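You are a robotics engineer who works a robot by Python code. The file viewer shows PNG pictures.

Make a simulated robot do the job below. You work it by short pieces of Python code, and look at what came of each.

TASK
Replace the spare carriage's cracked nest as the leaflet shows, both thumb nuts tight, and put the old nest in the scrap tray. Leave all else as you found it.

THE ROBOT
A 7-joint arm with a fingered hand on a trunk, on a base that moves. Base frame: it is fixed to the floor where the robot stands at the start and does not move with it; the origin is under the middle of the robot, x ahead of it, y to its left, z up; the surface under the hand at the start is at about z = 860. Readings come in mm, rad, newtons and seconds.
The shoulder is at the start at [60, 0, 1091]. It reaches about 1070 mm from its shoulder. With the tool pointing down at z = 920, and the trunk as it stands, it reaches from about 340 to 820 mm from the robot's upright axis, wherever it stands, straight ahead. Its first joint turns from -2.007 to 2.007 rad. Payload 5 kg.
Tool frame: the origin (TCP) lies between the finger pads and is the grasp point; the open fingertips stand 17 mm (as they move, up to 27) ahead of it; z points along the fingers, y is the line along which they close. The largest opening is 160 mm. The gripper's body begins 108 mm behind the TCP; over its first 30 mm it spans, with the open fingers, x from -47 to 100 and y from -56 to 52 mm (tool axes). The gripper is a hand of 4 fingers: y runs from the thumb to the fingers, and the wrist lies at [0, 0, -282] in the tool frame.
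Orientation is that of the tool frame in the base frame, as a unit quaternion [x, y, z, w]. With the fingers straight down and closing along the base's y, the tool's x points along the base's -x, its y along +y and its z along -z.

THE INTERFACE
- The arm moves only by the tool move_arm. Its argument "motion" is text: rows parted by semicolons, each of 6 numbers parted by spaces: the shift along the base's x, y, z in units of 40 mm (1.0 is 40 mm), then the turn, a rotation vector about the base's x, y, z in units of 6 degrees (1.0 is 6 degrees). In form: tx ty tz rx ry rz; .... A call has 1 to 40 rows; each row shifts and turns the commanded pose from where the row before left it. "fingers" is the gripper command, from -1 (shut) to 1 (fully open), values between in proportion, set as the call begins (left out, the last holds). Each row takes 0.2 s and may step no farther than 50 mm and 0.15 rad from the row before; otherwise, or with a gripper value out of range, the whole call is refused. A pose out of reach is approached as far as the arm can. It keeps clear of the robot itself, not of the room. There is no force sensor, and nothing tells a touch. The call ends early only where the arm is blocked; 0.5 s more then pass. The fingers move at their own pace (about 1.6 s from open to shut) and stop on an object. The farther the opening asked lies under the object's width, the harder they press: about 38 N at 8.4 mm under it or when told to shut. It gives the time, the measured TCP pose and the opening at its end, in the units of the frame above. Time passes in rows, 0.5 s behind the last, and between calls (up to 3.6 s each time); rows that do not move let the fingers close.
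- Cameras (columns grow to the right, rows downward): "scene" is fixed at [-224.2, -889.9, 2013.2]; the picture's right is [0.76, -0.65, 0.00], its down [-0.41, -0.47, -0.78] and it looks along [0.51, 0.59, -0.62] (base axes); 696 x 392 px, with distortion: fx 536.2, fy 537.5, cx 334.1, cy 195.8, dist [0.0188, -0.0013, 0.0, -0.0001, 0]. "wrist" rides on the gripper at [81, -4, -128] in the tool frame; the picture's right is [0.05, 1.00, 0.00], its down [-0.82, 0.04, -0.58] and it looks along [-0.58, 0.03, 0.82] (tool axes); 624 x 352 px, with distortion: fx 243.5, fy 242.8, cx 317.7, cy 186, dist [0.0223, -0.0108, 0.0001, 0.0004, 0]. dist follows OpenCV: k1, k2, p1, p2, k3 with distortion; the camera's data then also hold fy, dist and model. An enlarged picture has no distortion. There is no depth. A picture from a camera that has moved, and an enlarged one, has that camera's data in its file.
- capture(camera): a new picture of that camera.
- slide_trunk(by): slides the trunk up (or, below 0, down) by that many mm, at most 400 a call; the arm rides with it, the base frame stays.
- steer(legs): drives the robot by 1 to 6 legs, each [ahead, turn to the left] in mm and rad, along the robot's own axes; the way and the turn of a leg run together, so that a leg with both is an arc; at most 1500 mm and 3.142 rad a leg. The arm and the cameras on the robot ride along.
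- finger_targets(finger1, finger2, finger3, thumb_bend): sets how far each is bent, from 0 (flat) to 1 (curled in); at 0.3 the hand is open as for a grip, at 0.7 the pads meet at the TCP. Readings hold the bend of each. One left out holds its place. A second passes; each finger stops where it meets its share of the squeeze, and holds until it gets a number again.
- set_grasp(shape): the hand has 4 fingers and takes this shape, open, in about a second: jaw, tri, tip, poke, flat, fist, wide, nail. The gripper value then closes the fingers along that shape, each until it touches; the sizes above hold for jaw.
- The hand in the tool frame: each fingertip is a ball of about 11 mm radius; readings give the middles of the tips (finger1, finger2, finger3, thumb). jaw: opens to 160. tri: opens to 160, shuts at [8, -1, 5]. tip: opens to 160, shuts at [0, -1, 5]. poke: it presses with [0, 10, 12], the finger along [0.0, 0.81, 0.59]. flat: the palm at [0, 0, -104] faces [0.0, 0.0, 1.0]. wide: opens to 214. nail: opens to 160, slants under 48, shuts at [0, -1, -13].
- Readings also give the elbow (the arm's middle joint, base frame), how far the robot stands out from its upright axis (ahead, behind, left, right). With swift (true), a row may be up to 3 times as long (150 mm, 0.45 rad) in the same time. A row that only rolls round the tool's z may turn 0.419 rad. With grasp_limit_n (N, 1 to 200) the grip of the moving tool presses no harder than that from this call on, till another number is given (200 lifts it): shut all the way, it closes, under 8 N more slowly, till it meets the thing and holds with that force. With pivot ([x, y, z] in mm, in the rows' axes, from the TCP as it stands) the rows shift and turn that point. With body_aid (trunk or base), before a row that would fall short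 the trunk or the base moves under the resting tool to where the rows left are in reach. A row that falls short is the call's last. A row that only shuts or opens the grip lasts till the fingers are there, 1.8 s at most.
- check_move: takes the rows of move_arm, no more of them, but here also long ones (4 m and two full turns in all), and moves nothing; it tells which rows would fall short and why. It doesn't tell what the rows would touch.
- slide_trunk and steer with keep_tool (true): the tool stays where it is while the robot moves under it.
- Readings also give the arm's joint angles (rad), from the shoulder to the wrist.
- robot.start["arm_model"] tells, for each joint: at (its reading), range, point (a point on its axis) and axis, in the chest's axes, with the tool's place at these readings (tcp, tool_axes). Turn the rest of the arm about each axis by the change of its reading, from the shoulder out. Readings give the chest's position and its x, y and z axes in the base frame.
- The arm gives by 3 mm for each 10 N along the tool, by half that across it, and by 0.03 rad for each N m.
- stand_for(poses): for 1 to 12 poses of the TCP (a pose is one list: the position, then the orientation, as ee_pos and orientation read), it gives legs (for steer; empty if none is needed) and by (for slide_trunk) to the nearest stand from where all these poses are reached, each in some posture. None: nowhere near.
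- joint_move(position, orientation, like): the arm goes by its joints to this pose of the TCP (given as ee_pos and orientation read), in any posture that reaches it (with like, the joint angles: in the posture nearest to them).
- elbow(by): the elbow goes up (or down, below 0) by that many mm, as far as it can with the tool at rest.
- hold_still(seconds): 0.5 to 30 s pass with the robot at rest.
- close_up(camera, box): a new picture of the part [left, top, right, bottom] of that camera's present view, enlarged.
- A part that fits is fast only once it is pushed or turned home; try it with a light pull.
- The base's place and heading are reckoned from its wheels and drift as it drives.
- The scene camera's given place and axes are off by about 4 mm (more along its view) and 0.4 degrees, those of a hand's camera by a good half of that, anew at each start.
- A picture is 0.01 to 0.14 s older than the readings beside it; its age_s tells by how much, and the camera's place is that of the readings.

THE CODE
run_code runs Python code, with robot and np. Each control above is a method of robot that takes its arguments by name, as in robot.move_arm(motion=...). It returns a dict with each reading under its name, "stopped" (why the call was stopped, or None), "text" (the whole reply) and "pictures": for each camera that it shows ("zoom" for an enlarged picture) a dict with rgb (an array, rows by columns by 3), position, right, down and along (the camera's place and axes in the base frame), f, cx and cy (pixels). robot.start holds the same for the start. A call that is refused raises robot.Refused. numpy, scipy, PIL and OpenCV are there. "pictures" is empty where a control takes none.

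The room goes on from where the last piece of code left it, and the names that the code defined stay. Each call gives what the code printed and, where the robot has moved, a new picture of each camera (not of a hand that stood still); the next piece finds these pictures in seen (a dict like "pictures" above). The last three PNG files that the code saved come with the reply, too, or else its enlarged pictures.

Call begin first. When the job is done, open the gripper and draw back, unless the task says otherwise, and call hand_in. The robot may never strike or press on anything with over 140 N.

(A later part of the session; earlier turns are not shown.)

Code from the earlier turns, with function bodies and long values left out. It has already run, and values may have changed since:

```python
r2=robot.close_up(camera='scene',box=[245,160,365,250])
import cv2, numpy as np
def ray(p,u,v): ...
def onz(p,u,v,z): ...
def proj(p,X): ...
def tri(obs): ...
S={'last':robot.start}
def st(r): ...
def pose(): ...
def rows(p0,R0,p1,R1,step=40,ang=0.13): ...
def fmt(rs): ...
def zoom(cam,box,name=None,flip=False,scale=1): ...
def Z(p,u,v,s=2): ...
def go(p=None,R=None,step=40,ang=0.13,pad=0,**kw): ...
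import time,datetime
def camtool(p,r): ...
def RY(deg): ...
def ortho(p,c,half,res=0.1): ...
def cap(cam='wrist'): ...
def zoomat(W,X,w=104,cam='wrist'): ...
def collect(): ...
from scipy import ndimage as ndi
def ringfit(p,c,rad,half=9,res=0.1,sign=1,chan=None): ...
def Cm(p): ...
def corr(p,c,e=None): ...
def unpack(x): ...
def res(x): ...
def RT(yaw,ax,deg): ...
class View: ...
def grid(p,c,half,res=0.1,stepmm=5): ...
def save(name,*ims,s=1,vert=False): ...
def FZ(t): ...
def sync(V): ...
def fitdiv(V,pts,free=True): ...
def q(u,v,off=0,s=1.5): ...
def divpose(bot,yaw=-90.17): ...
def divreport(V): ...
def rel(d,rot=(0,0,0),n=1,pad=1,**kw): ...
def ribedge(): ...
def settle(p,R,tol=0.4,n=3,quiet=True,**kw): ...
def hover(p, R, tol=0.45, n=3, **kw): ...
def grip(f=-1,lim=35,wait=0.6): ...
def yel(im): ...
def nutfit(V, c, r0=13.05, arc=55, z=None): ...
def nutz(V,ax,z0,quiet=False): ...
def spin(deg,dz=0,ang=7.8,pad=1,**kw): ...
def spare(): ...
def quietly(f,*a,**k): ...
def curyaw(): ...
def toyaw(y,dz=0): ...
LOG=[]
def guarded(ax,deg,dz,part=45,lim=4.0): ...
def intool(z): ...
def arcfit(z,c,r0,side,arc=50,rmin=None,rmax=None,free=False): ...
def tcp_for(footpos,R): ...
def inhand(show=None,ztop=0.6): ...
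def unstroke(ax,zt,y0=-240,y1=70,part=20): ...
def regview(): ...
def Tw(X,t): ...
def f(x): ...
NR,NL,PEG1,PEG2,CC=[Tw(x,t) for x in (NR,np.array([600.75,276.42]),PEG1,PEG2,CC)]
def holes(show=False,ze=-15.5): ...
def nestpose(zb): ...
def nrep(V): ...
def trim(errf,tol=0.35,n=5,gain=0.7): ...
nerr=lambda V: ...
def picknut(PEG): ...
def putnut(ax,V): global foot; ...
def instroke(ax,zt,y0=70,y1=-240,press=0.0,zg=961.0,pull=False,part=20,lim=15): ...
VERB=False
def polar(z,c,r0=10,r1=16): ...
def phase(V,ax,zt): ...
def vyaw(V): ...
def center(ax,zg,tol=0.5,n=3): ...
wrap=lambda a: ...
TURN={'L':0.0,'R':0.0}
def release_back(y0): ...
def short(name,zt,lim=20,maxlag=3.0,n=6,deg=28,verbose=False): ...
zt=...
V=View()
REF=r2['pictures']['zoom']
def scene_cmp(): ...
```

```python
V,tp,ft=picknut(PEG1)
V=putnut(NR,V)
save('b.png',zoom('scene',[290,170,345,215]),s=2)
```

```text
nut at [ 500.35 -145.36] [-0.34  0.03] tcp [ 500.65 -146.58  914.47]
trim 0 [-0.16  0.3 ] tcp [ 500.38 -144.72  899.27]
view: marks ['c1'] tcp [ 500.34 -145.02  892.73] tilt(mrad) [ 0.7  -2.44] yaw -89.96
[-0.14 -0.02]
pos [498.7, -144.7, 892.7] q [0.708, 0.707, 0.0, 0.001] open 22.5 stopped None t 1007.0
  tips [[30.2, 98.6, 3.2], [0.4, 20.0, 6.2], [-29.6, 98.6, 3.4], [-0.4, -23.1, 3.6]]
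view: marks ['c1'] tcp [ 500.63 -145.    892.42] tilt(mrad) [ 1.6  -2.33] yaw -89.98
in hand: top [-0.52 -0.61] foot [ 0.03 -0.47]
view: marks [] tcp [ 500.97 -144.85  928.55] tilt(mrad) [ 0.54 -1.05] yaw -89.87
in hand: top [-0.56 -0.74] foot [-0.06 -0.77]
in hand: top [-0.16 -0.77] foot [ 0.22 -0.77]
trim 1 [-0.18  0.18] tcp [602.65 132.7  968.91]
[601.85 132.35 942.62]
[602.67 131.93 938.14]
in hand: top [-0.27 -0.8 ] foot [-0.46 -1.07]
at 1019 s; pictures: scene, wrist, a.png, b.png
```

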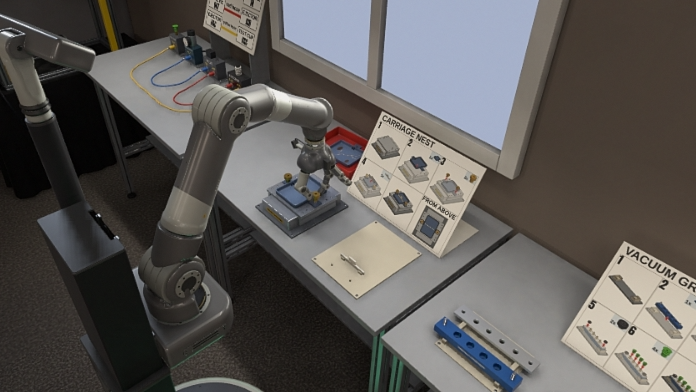

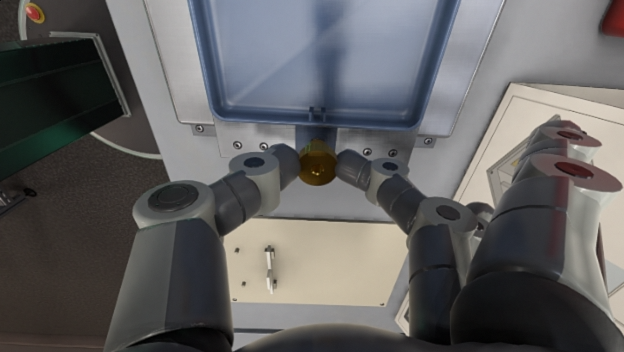

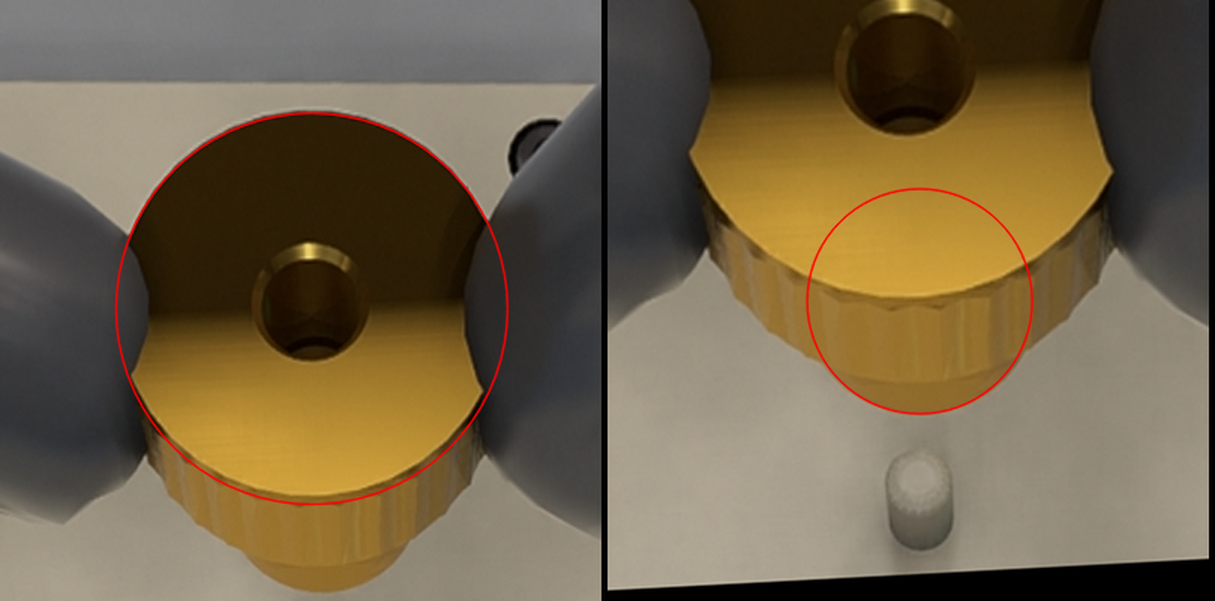

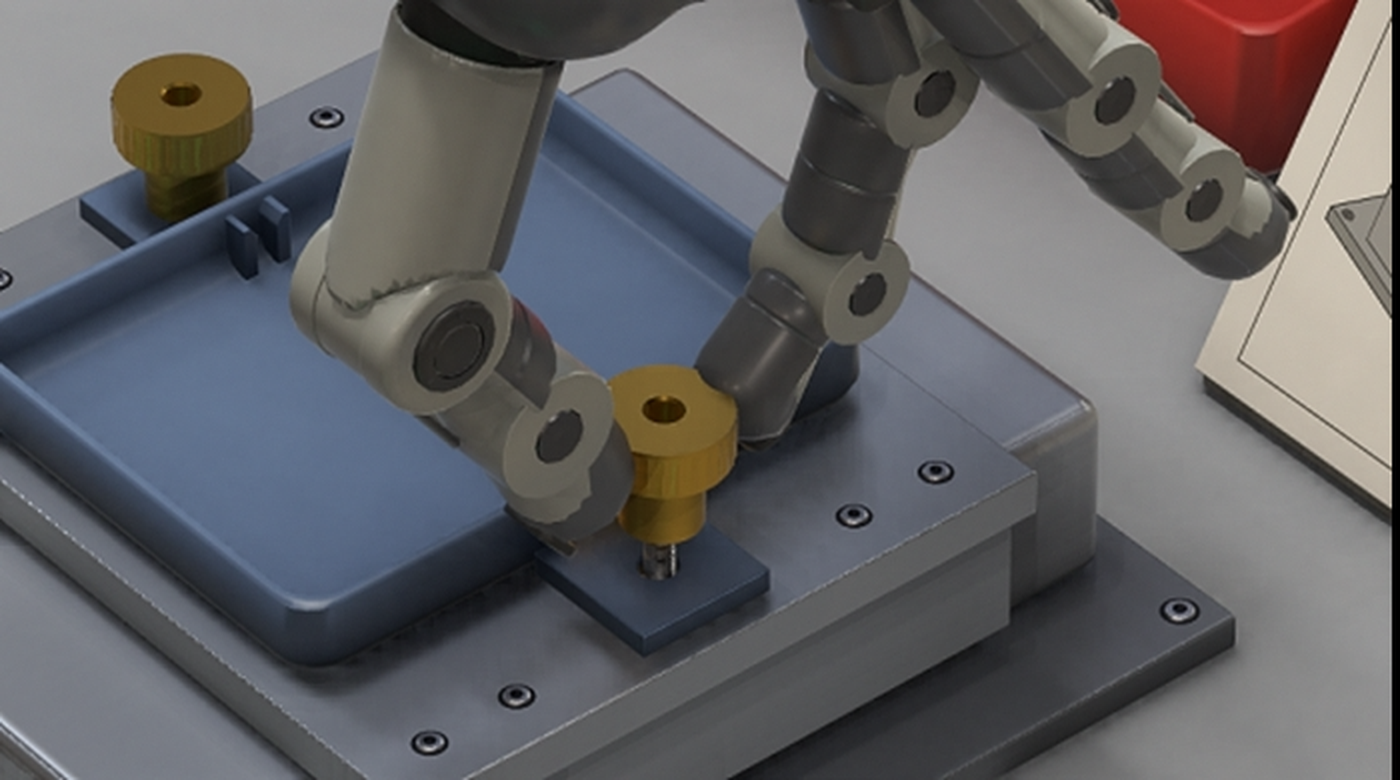

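```python
quietly(rel,[-0.4,0,-4.5],n=4,pad=1); V=View(); nutz(V,NR,959.5)
quietly(rel,[0,0,-3.5],n=3,pad=1); V=View(); nutz(V,NR,956)
S['last']=robot.move_arm(motion='0 0 0 0 0 0',fingers=-0.55)
quietly(rel,[0,0,12],n=2,pad=1); V=View(); zt,_=nutz(V,NR,956); sync(V)
def guarded(ax,deg,dz,part=45,lim=4.0):
    n=int(np.ceil(abs(deg)/part)); tr=[]; z0=S['last']['ee_pos'][2]
    for i in range(n):
        r=quietly(spin,deg/n,dz/n,pad=0)
        e=np.array(r['ee_pos'][:2])-ax; ft=np.array(r['fingertips'])
        tr.append('%.0f:(%.1f,%.1f,%.1f|%.1f,%.1f)'%(curyaw(),e[0],e[1],r['ee_pos'][2],ft[1,1],ft[3,1])); LOG.append(r)
        if np.linalg.norm(e)>lim or r['ee_pos'][2]-z0>2.2 or ft[1,1]-ft[3,1]<38: print('  ',' '.join(tr)); raise RuntimeError('off axis')
    if VERB: print('  ',' '.join(tr))
    return r
VERB=True
if abs(zt-955.9)<0.6:
    zt=instroke(NR,zt,y0=50,y1=-260,press=1.3,zg=961.0,pull=True)
save('b.png',zoom('scene',[290,170,345,215]),s=2)
```

```text
view: marks ['R1'] tcp [603.35 132.47 959.54] tilt(mrad) [-2.61 -3.16] yaw -89.95
nut top z 958.76  side 0.58  rs 0.02
view: marks ['R1'] tcp [602.94 132.75 957.19] tilt(mrad) [-1.16 -5.69] yaw -89.92
nut top z 955.75  side -0.01  rs 0.00
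view: marks ['R1', 'R4'] tcp [602.89 132.48 968.58] tilt(mrad) [-0.41 -4.36] yaw -89.93
nut top z 955.91  side -0.10  rs 0.02
   31:(-2.6,0.3,960.6|20.1,-23.4) 11:(-1.3,0.9,959.9|20.1,-23.4) -8:(-1.2,0.8,960.1|20.1,-23.4) -28:(-1.3,0.7,960.0|20.1,-23.4) -47:(-1.4,0.4,959.8|20.1,-23.4) -66:(-1.5,0.4,959.9|20.1,-23.4) -86:(-1.7,0.4,959.8|20.1,-23.4) -105:(-1.6,0.5,959.8|20.1,-23.4) -124:(-1.1,0.4,959.8|20.1,-23.4) -144:(-1.2,0.4,959.7|20.1,-23.4) -163:(-1.3,0.4,959.8|20.1,-23.4) -182:(-1.1,0.5,959.8|20.1,-23.4) -202:(-1.2,0.8,959.7|20.1,-23.4) -221:(-1.3,0.9,959.5|20.1,-23.4) -241:(-1.0,0.9,959.6|20.1,-23.4) -260:(-0.9,0.8,959.6|20.1,-23.4)
top 956.01, gripped 955.93 -> 955.06, pulled 955.15, let go 955.10 | open 22.9 | tcp [602.07 132.68 960.45] [601.88 132.09 959.91]
at 1051 s; pictures: scene, wrist, b.png
```

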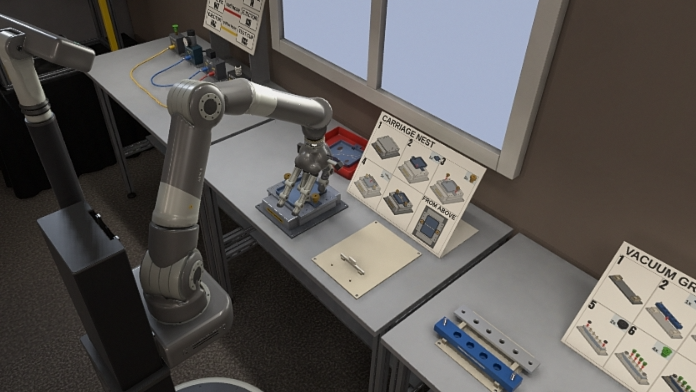

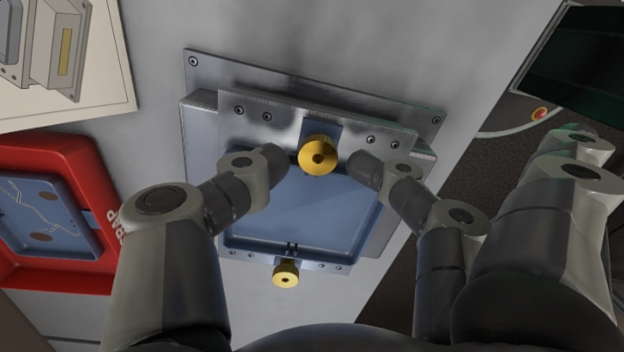

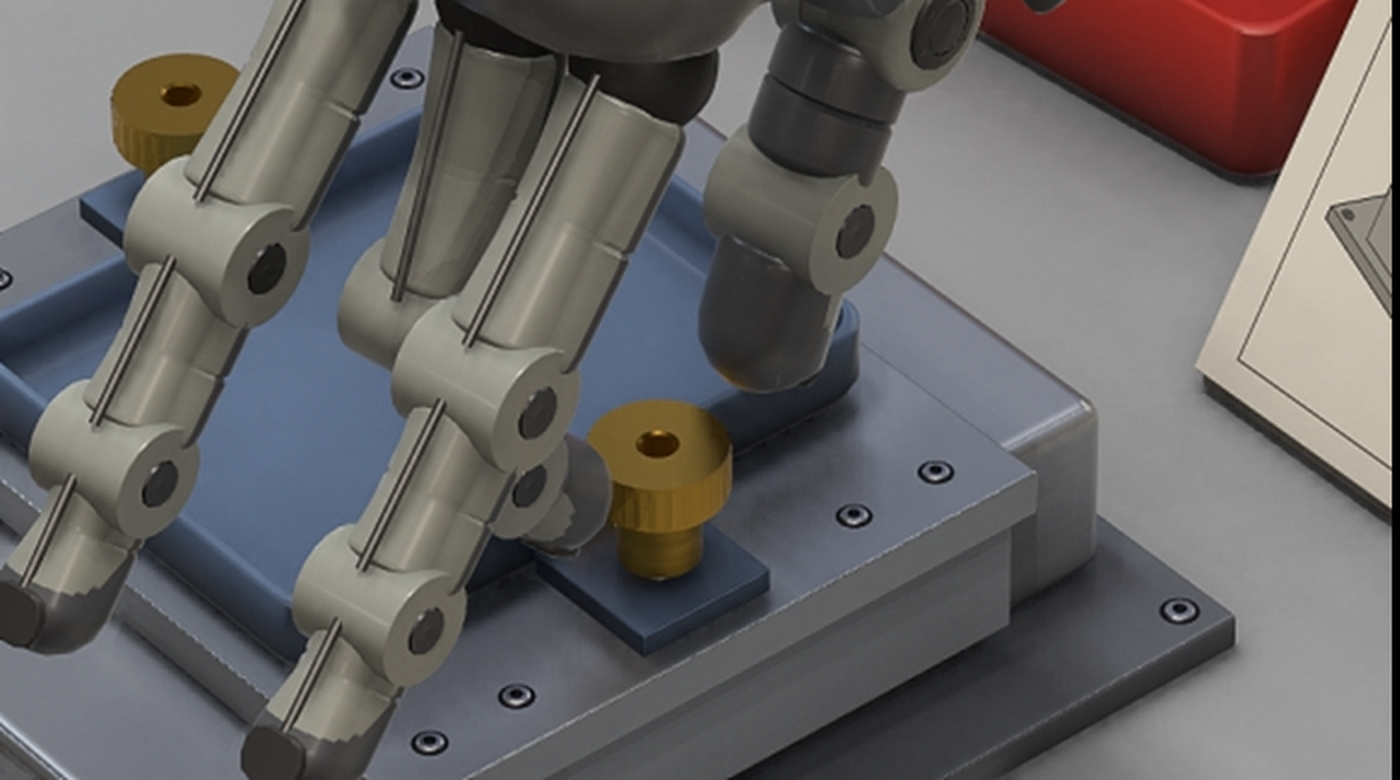

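```python
zt=instroke(NR,zt,y0=50,y1=-260,press=0.3,zg=960.3)
quietly(toyaw,-70)
V=hover([*NR,968],RY(-70),tol=0.6,n=2); zt,_=nutz(V,NR,zt)
quietly(rel,[NR[0]-V.p[0],NR[1]-V.p[1],zt+1.2-V.p[2]],n=4,pad=1,fingers=-0.6)
for k in range(2):
    zt,stalled=short('R',zt,n=2,verbose=True)
    if stalled: break
save('b.png',zoom('scene',[290,170,345,215]),s=2)
```

```text
31:(-0.4,0.0,960.2|19.6,-22.5) 11:(-0.5,0.0,959.8|19.6,-22.5) -8:(-0.4,0.0,959.9|19.6,-22.7) -28:(-0.4,0.1,959.8|19.6,-22.7) -47:(0.8,-0.8,959.0|19.6,-22.7) -66:(0.7,-0.8,959.0|19.6,-22.7) -86:(0.7,-0.9,958.6|19.6,-22.7) -105:(0.9,-1.2,959.0|19.6,-22.7) -124:(0.7,-1.3,958.6|19.6,-22.7) -144:(-0.7,-0.6,959.4|19.6,-22.7) -163:(-0.8,-0.6,959.5|19.6,-22.7) -182:(-1.0,-0.6,959.4|19.6,-22.7) -202:(-0.9,-0.6,959.0|19.6,-22.7) -221:(-1.1,-0.6,959.2|19.6,-22.7) -241:(-1.2,-0.2,959.3|19.6,-22.7) -260:(-1.2,-0.2,959.2|19.6,-22.7)
top 955.12, gripped 955.22 -> 954.24, pulled 0.00, let go 954.26 | open 21.9 | tcp [601.92 132.25 959.65] [601.83 131.83 959.59]
pos [600.2, 133.0, 969.7] q [0.574, 0.819, 0.0, 0.001] open 35.6 stopped None t 1088.7
pos [600.1, 132.3, 966.3] q [0.574, 0.819, 0.0, 0.001] open 35.6 stopped None t 1089.4
hover [601.7  132.62 967.58] err [-0.33  0.45 -0.42] tilt [ 0.13 -0.98]
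nut top z 954.02  side -0.08  rs 0.01
   nut -12.1 hand-lag 0.1 off(0.3,0.4,0.5) | nut -13.6 hand-lag 0.3 off(0.4,-0.0,0.4)
R top 953.87 yaw0 -70.1 open 20.6 turned -22.6 back -0.2 lag 1.9 total -23
   nut -12.6 hand-lag 0.0 off(0.1,-0.4,1.0) | nut -13.8 hand-lag -0.1 off(0.3,-0.8,0.2)
R top 953.86 yaw0 -70.2 open 20.7 turned -25.9 back -0.1 lag 1.7 total -49
at 1104 s; pictures: scene, wrist, b.png
```

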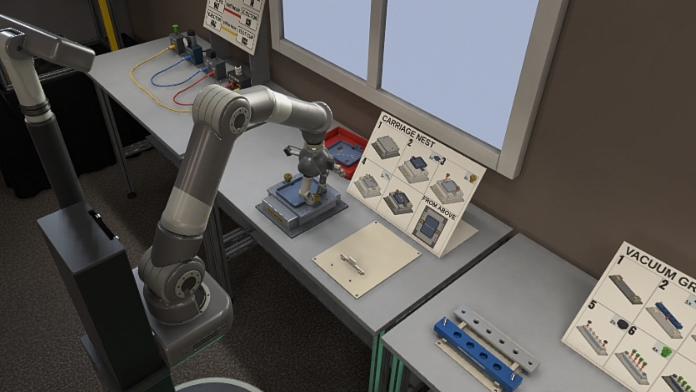

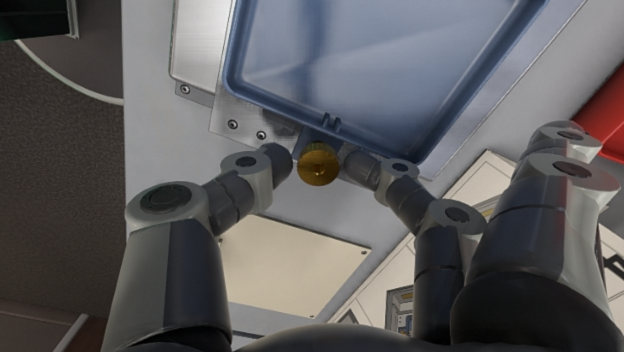

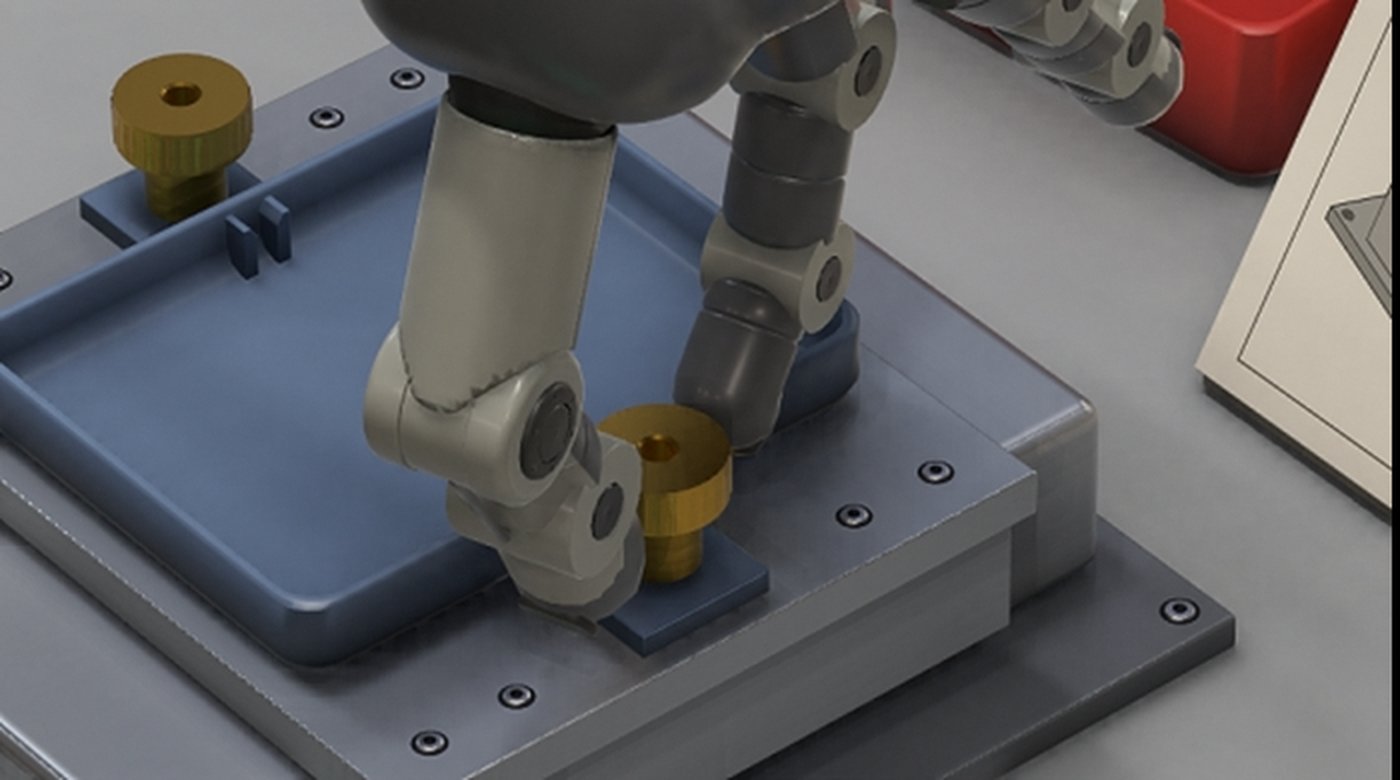

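```python
t0=time.time()
for k in range(20):
    zt,stalled=short('R',zt,n=1,maxlag=4)
    if stalled or zt<952.2: break
print(time.time()-t0)
save('b.png',zoom('scene',[290,170,345,215]),s=2)
```

```text
R top 953.87 yaw0 -70.0 open 21.0 turned -26.9 back 0.0 lag 1.0 total -76
R top 953.85 yaw0 -70.3 open 21.0 turned -27.5 back 0.0 lag 0.0 total -103
R top 953.88 yaw0 -70.0 open 22.0 turned -28.6 back 0.0 lag 0.4 total -132
R top 953.87 yaw0 -70.1 open 21.6 turned -28.1 back 0.0 lag 0.2 total -160
R top 953.72 yaw0 -70.0 open 21.0 turned -29.1 back 0.0 lag 0.4 total -189
R top 953.37 yaw0 -70.0 open 21.2 turned -28.7 back 0.0 lag 0.4 total -218
R top 953.00 yaw0 -69.9 open 22.0 turned -29.2 back 0.0 lag 0.5 total -247
R top 953.29 yaw0 -70.1 open 22.7 turned -28.1 back 0.0 lag 1.0 total -275
R top 953.43 yaw0 -69.7 open 21.5 turned -29.9 back 0.0 lag 0.2 total -305
R top 952.90 yaw0 -70.0 open 20.3 turned -29.0 back 0.0 lag 0.0 total -334
R top 953.05 yaw0 -69.8 open 21.7 turned -30.1 back 0.0 lag 0.2 total -364
R top 953.09 yaw0 -69.8 open 20.7 turned -29.7 back 0.0 lag 0.1 total -394
R top 953.04 yaw0 -69.9 open 23.3 turned -29.9 back 0.0 lag 0.1 total -424
R top 953.07 yaw0 -70.1 open 23.2 turned -29.6 back 0.0 lag 0.2 total -453
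R top 952.96 yaw0 -70.0 open 23.2 turned -30.1 back 0.0 lag -0.2 total -483
R top 952.52 yaw0 -70.2 open 21.6 turned -28.8 back 0.0 lag 0.4 total -512
R top 953.04 yaw0 -70.1 open 20.1 turned -29.6 back 0.0 lag 0.2 total -542
R top 952.42 yaw0 -69.9 open 21.1 turned -29.2 back 0.0 lag 0.5 total -571
R top 952.65 yaw0 -70.1 open 21.3 turned -29.5 back 0.0 lag 0.2 total -600
R top 952.38 yaw0 -70.0 open 20.4 turned -28.9 back 0.0 lag 0.8 total -629
468.0236451625824
at 1253 s; pictures: scene, wrist, b.png
```

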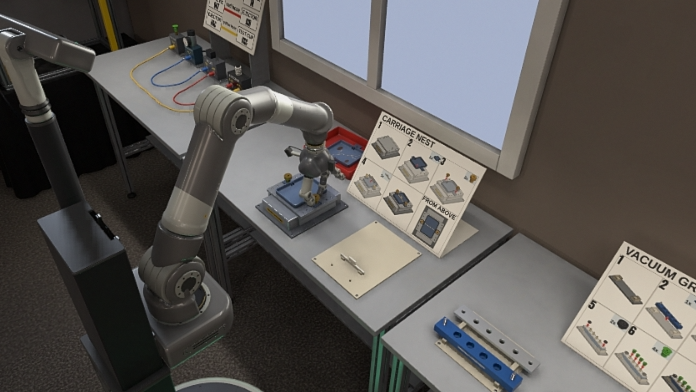

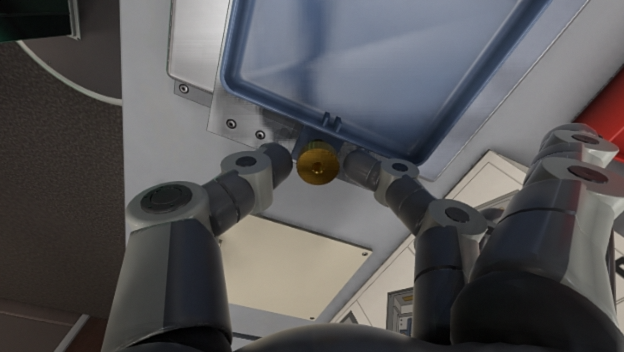

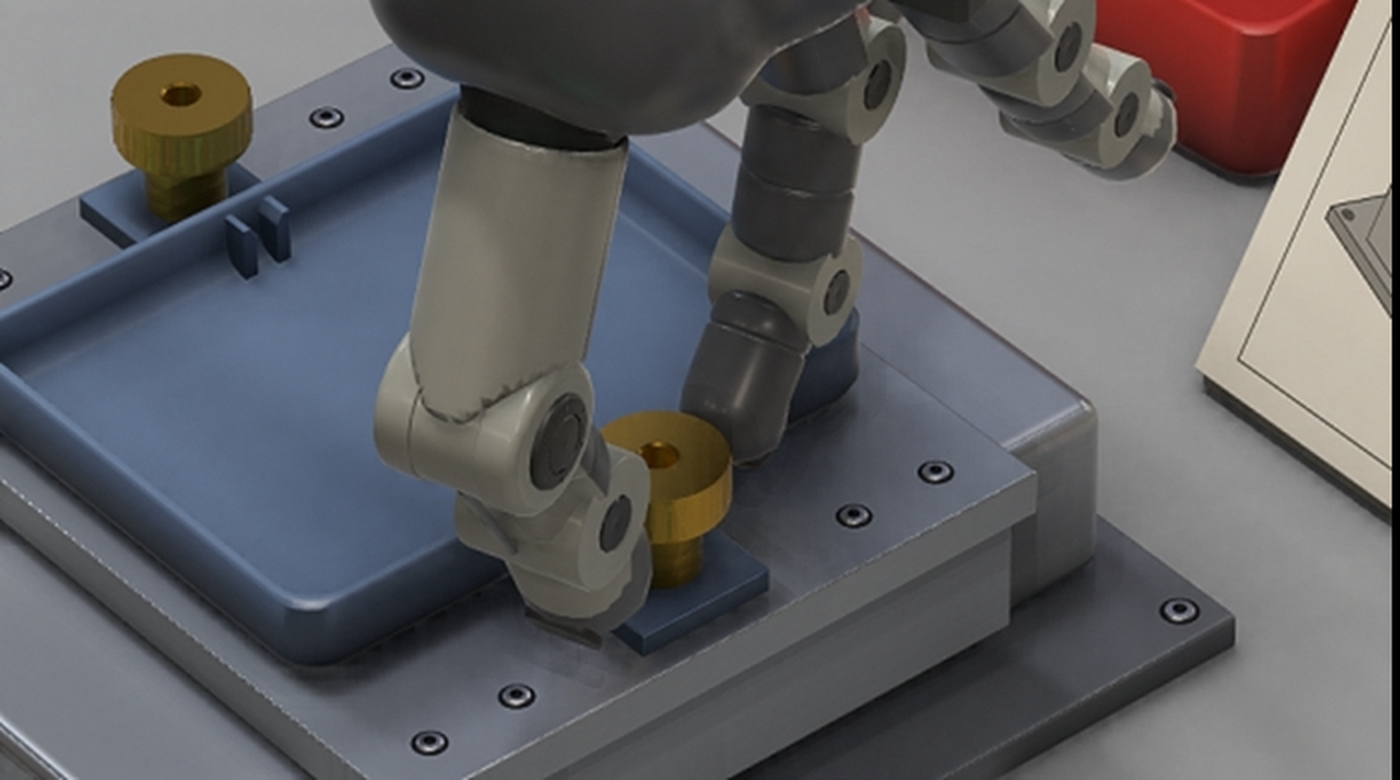

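```python
for k in range(14):
    zt,stalled=short('R',zt,n=1 if k<4 else 6,maxlag=3.5)
    if stalled: break
```

```text
R top 952.39 yaw0 -70.1 open 21.0 turned -29.7 back 0.0 lag 0.3 total -659
R top 952.25 yaw0 -70.0 open 22.6 turned -29.2 back 0.0 lag 0.2 total -688
R top 952.17 yaw0 -69.9 open 21.9 turned -29.8 back 0.0 lag 0.2 total -718
R top 951.75 yaw0 -70.0 open 20.6 turned -29.6 back 0.0 lag 0.0 total -748
R top 951.92 yaw0 -70.0 open 20.4 turned -28.9 back 0.0 lag 0.4 total -776
R top 952.07 yaw0 -69.9 open 22.5 turned -28.4 back 0.0 lag 0.5 total -805
R top 951.96 yaw0 -70.2 open 22.9 turned -26.9 back 0.0 lag 2.5 total -832
   nut -0.5 hand-lag 0.2 off(-1.0,1.4,1.6)
R top 951.43 yaw0 -70.1 open 19.2 turned -0.5 back 0.1 lag 4.0 total -832
at 1327 s; pictures: scene, wrist, 5844_zoom.png, 5845_zoom.png, 5846_zoom.png
```

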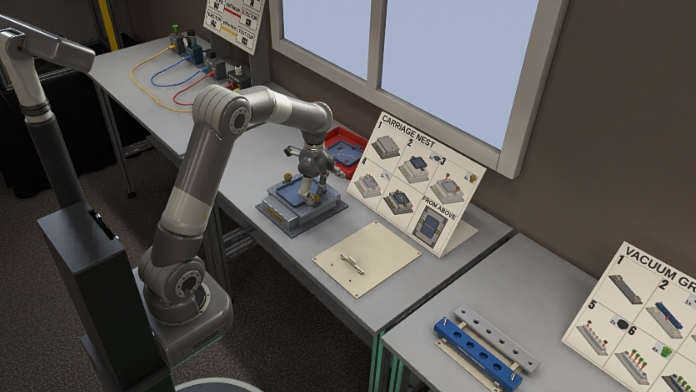

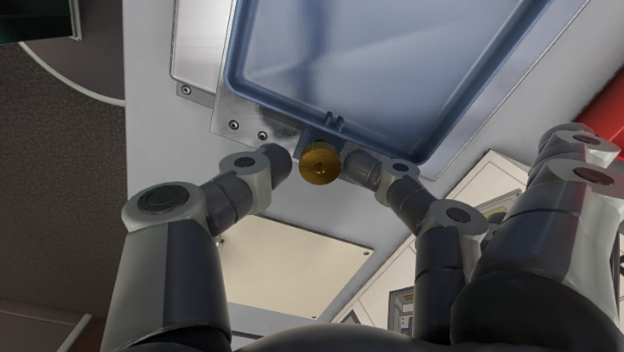

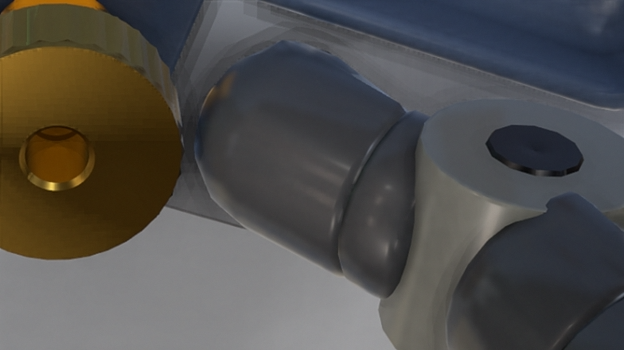

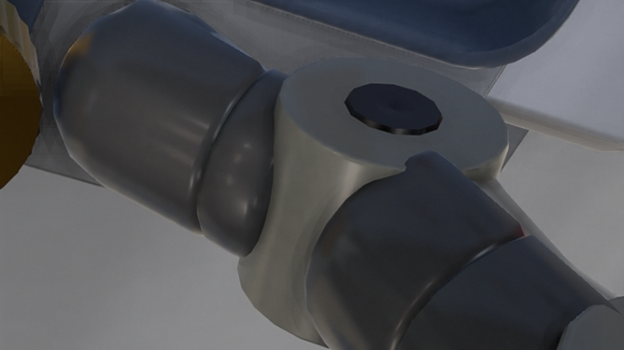

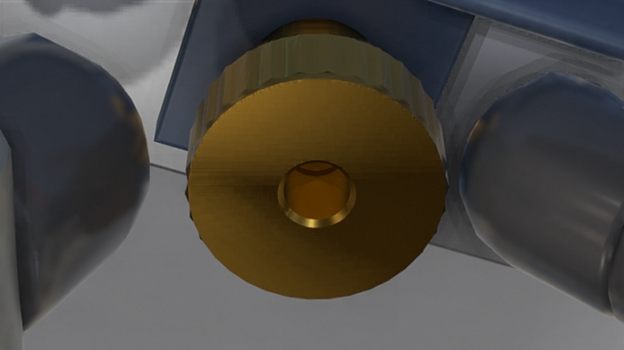

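```python
zt=951.8
for k in range(5):
    b=TURN['R']
    zt,stalled=short('R',zt,lim=40,maxlag=9,verbose=True)
    if abs(TURN['R']-b)<5: break
```

```text
nut -0.2 hand-lag 0.5 off(-0.2,2.7,0.9)
R top 951.61 yaw0 -70.1 open 23.4 turned -0.3 back -0.2 lag 4.0 total -833
at 1332 s; pictures: scene, wrist, 5882_zoom.png, 5883_zoom.png, 5884_zoom.png
```

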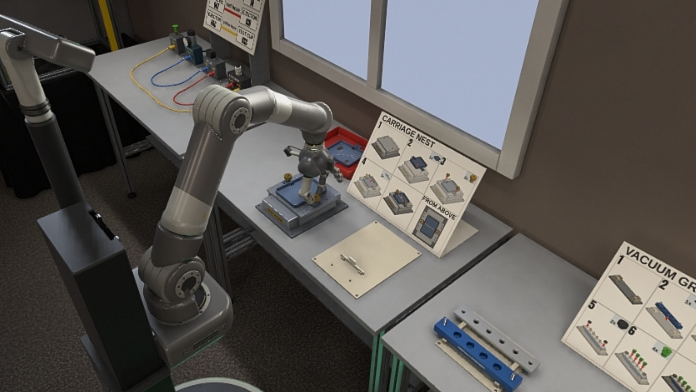

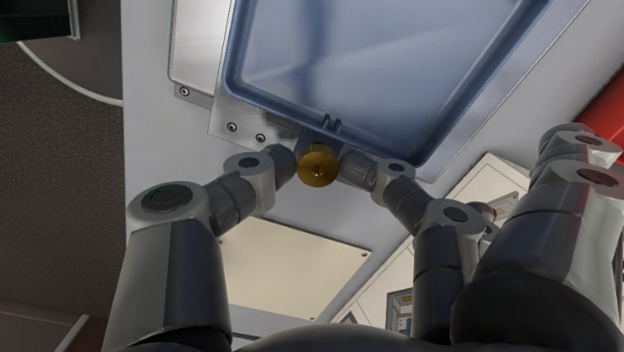

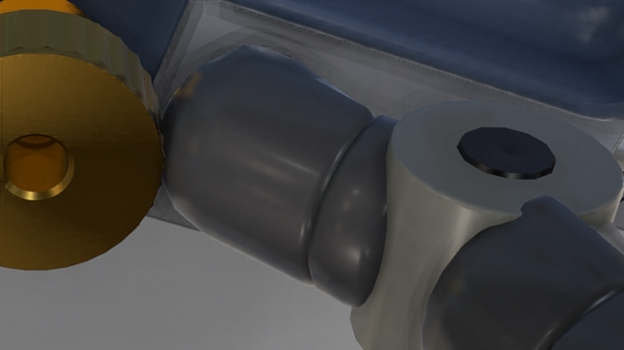

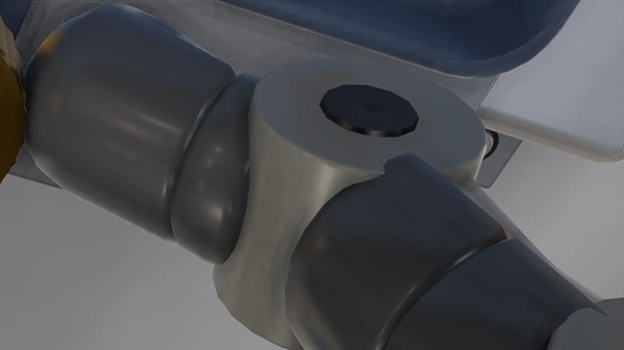

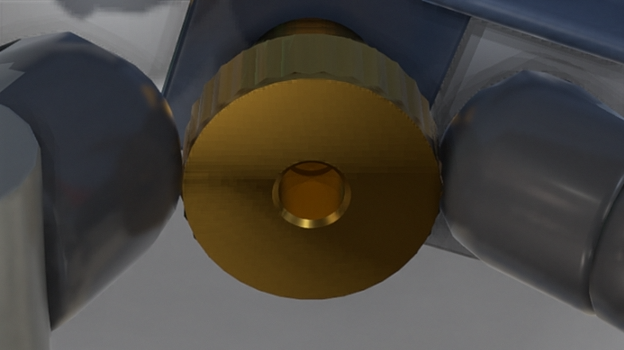

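```python
print(S['last']['opening'],S['last']['fingertips'],S['last']['bend'])
r=st(robot.move_arm(motion='0 0 0 0 0 0',fingers=-0.55)); r=st(robot.hold_still(seconds=0.8)); print(r['fingertips'])
quietly(rel,[0,0,30],n=4,pad=1); V=View(); nutz(V,NR,951.7); sync(V)
quietly(go,[560,300,1090],RY(-90),pad=1)
scene_cmp()
```

```text
31.2 [[29.8, 124.7, -14.4], [-0.3, 22.3, 5.1], [-30.0, 109.4, -3.2], [-1.0, -26.2, 4.0]] [0.02, 0.64, 0.14, 0.62]
pos [601.9, 132.9, 953.2] q [0.575, 0.818, 0.002, 0.0] open 35.7 stopped None t 1333.3
pos [601.8, 132.6, 953.4] q [0.575, 0.818, 0.002, 0.0] open 34.8 stopped None t 1334.1
[[30.4, 124.5, -15.0], [-0.3, 27.5, 5.5], [-29.9, 124.1, -15.5], [0.8, -29.9, 3.6]]
view: marks ['R1', 'R2', 'c4'] tcp [602.33 132.8  982.99] tilt(mrad) [2.74 5.25] yaw -70.00
nut top z 951.89  side -0.09  rs 0.02
Lnut shift px [-0.01  0.16] cc 0.995
Rnut shift px [-0.01 -0.04] cc 0.992
screwsL shift px [-0.4   0.07] cc 0.930
screwsR shift px [0.1  0.21] cc 0.929
px per mm of height [0.06 1.05]
at 1338 s; pictures: scene, wrist, a.png
```

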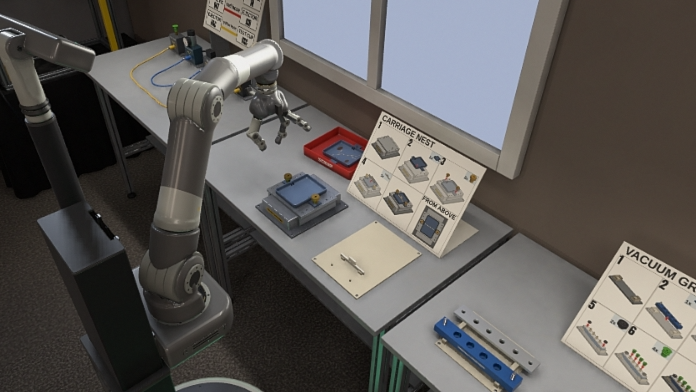

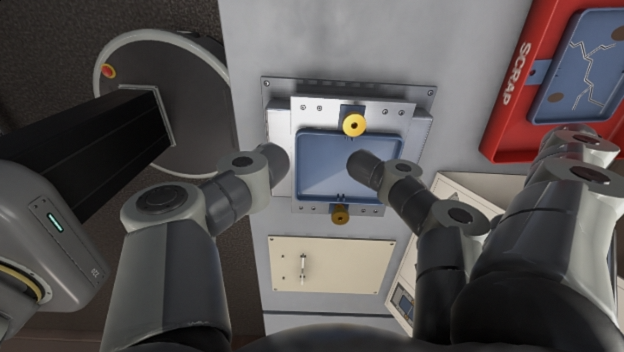

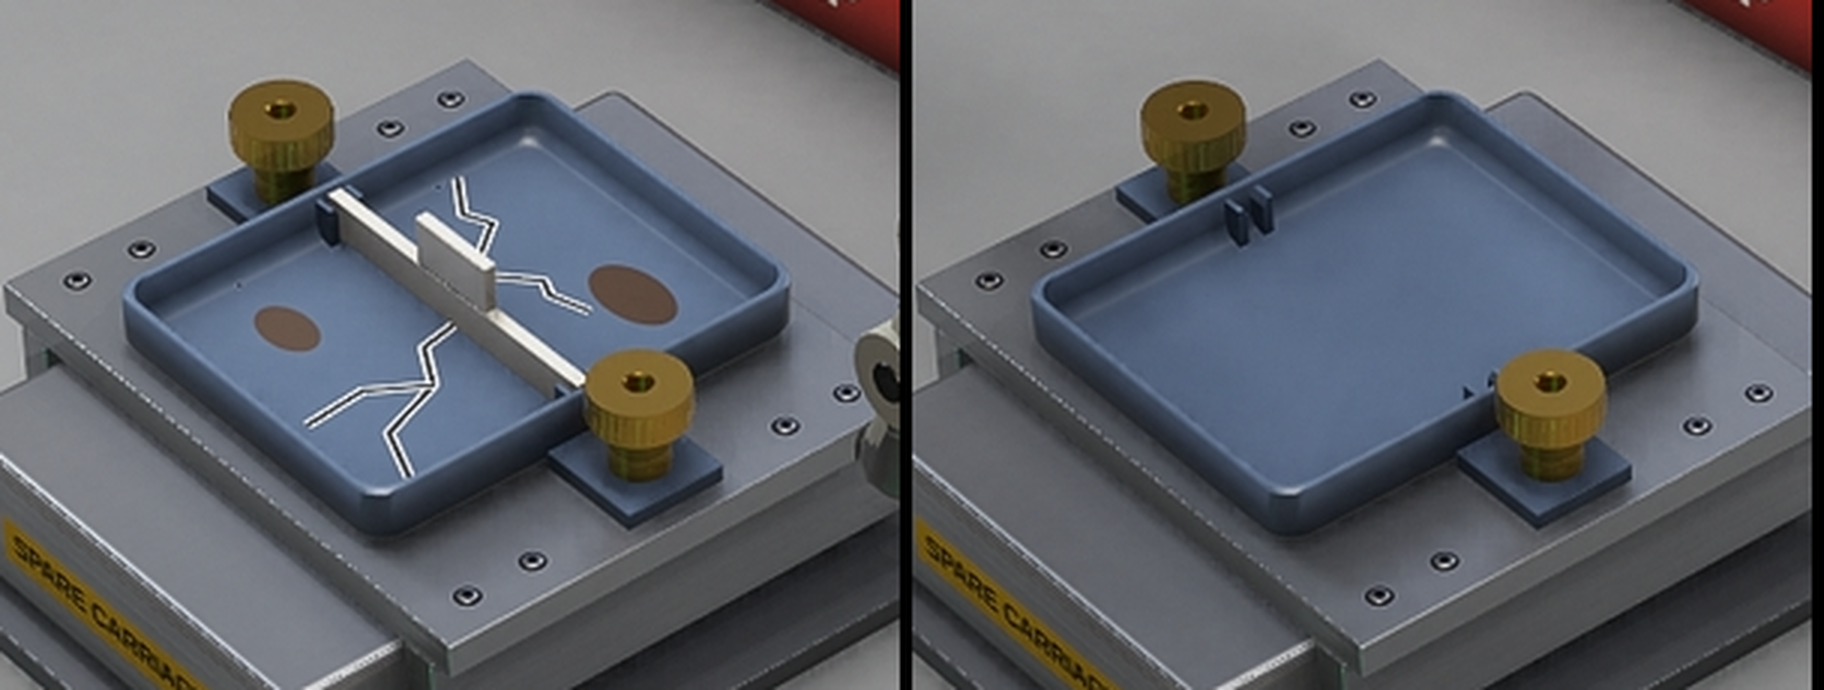

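```python
quietly(go,[*NR,1010],RY(-78),fingers=-0.58)
V=hover([*NR,970],RY(-78),tol=0.6,n=2)
quietly(rel,[NR[0]-V.p[0],NR[1]-V.p[1],952.8-V.p[2]],n=4,pad=1)
def firm(name,y0,deg,n,maxlag=9,zt=951.8,usespare=True):
    ax=NL if name=='L' else NR; use=[name+k for k in '1234']
    for k in range(4):
        V=View(use=use,quiet=True); c=nutfit(V,[*ax,zt])[0]; e=V.p-np.r_[c,zt+0.8]
        if (np.abs(e[:2]).max()<0.5 and abs(e[2])<0.7) or k==3: break
        assert np.abs(e).max()<3.5,e
        quietly(rel,-0.7*e,n=1,pad=1)
    pa=phase(V,ax,zt)[0]
    r=quietly(grip,lim=40,wait=0.5); print('gripped',r['fingertips'])
    if usespare: r=spare(); print('spare  ',r['fingertips'])
    V=View(use=use,quiet=True); ph=phase(V,ax,zt)[0]; yw=vyaw(V); turned=wrap(ph-pa); lag=0; ycmd=yw; c=nutfit(V,[*ax,zt])[0]; print(' start off',V.p[:2]-c,'turned %.1f'%turned)
    for i in range(n):
        r=quietly(spin,-deg/n); ycmd-=deg/n
        V=View(use=use,quiet=True); p2=phase(V,ax,zt)[0]; y2=vyaw(V); c=nutfit(V,[*ax,zt])[0]
        dl=wrap(p2-ph-(y2-yw)-1.5)+1.5; dn=dl+(y2-yw); turned+=dn; lag+=dl; ph,yw=p2,y2; e=V.p[:2]-c
        print('  nut %.1f hand-lag %.1f off(%.1f,%.1f,%.1f)'%(dn,yw-ycmd,*e,V.p[2]-zt),r['fingertips'][1],r['fingertips'][3])
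        if lag>maxlag or np.linalg.norm(e)>2.5: break
    robot.move_arm(motion='0 0 0 0 0 0',fingers=-0.58); S['last']=robot.hold_still(seconds=0.6)
    V=View(use=use,quiet=True); back=wrap(phase(V,ax,zt)[0]-ph)
    quietly(toyaw,y0); TURN[name]+=turned+back
    print(name,'turned %.1f back %.1f lag %.1f total %.0f'%(turned,back,lag,TURN[name])); return turned+back
firm('R',-78,20,5)
save('b.png',zoom('scene',[290,170,345,215]),s=2)
```

```text
pos [600.7, 134.4, 969.6] q [0.63, 0.776, -0.002, 0.0] open 33.0 stopped None t 1341.5
pos [601.5, 131.6, 969.1] q [0.63, 0.776, -0.002, 0.0] open 33.0 stopped None t 1342.9
pos [600.7, 132.8, 968.5] q [0.627, 0.779, -0.001, 0.0] open 33.0 stopped None t 1343.6
hover [601.72 132.35 969.52] err [-0.3   0.18 -0.48] tilt [-1.   -1.42]
gripped [[30.3, 98.6, 2.9], [0.4, 20.1, 5.2], [-30.6, 100.5, 2.1], [0.7, -21.9, 3.0]]
spare   [[29.5, 123.3, -13.9], [0.4, 20.1, 5.2], [-29.8, 123.3, -14.2], [0.7, -21.9, 3.0]]
 start off [-0.01 -0.36] turned 0.8
  nut -0.4 hand-lag -0.2 off(0.1,-0.7,-0.0) [0.4, 20.1, 5.2] [0.7, -21.9, 3.0]
  nut -1.4 hand-lag -0.0 off(0.2,-0.6,-0.2) [0.4, 20.1, 5.2] [0.7, -21.9, 3.0]
  nut -3.0 hand-lag 0.1 off(0.2,-0.4,0.2) [0.4, 20.1, 5.2] [0.7, -21.9, 3.0]
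  nut -3.5 hand-lag 0.4 off(0.1,-0.1,0.5) [0.4, 20.1, 5.2] [0.7, -21.9, 3.0]
  nut -4.0 hand-lag 0.4 off(0.1,-0.1,0.6) [0.4, 20.1, 5.2] [0.7, -21.9, 3.0]
R turned -11.4 back 0.3 lag 7.4 total -844
at 1355 s; pictures: scene, wrist, b.png
```

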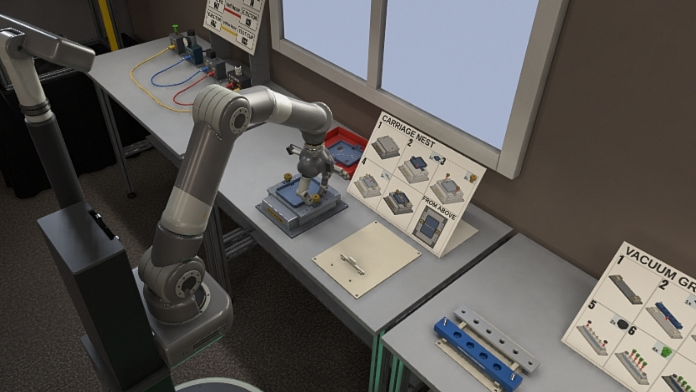

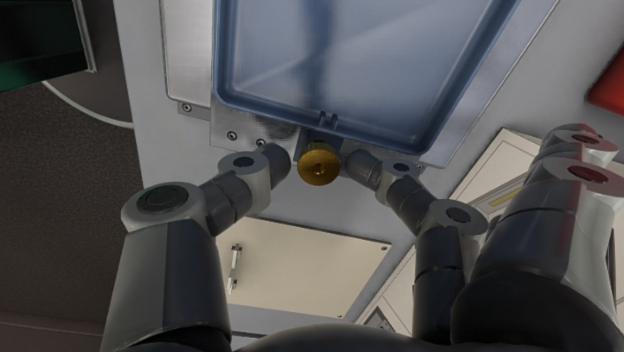

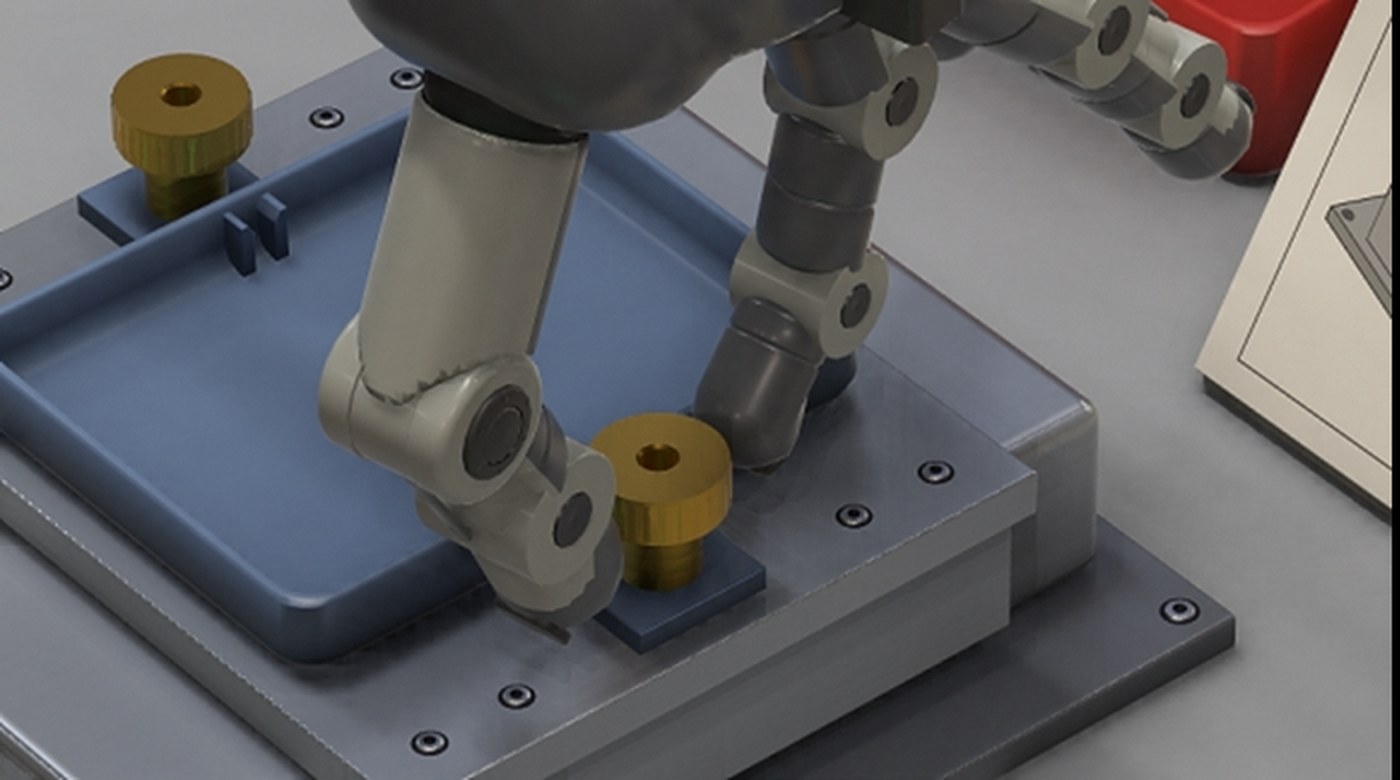

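```python
for k in range(4):
    d=firm('R',-76,22,5,maxlag=12)
    if abs(d)<3: break
```

```text
gripped [[29.9, 95.1, 5.6], [-0.2, 19.9, 4.9], [-29.8, 94.7, 5.1], [0.0, -21.9, 3.4]]
spare   [[30.2, 123.5, -13.7], [-0.2, 19.9, 4.9], [-30.3, 124.9, -13.9], [0.0, -21.9, 3.4]]
 start off [ 0.03 -0.13] turned -0.2
  nut -3.5 hand-lag 0.3 off(-0.0,0.2,0.4) [-0.2, 19.9, 4.9] [0.0, -21.9, 3.4]
  nut -4.6 hand-lag 0.2 off(0.2,-0.4,-0.5) [-0.2, 19.9, 4.9] [0.0, -21.9, 3.4]
  nut -3.8 hand-lag 0.4 off(0.1,-0.1,-0.0) [-0.2, 19.9, 4.9] [0.0, -21.9, 3.4]
  nut -4.2 hand-lag 0.4 off(0.1,0.1,0.5) [-0.2, 19.9, 4.9] [0.0, -21.9, 3.4]
  nut -3.5 hand-lag 0.6 off(-0.0,-0.7,-0.8) [-0.2, 19.9, 4.9] [0.0, -21.9, 3.4]
R turned -19.8 back -0.3 lag 1.8 total -864
gripped [[30.8, 96.0, 5.1], [0.2, 19.5, 4.6], [-30.2, 94.3, 3.9], [0.7, -22.0, 3.0]]
spare   [[30.5, 122.7, -12.5], [0.2, 19.5, 4.6], [-29.8, 122.9, -13.7], [0.7, -22.0, 3.0]]
 start off [ 0.49 -0.17] turned -0.1
  nut -0.3 hand-lag -0.2 off(0.3,-0.5,0.2) [0.2, 19.5, 4.6] [0.7, -22.0, 3.0]
  nut 0.4 hand-lag 0.2 off(0.1,0.1,0.5) [0.2, 19.5, 4.6] [0.7, -22.0, 3.0]
  nut -1.1 hand-lag 0.1 off(0.1,0.4,0.4) [0.2, 19.5, 4.6] [0.4, -22.1, 1.7]
R turned -1.1 back 0.7 lag 12.0 total -864
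at 1373 s; pictures: scene, wrist, 6114_zoom.png, 6115_zoom.png, 6116_zoom.png
```

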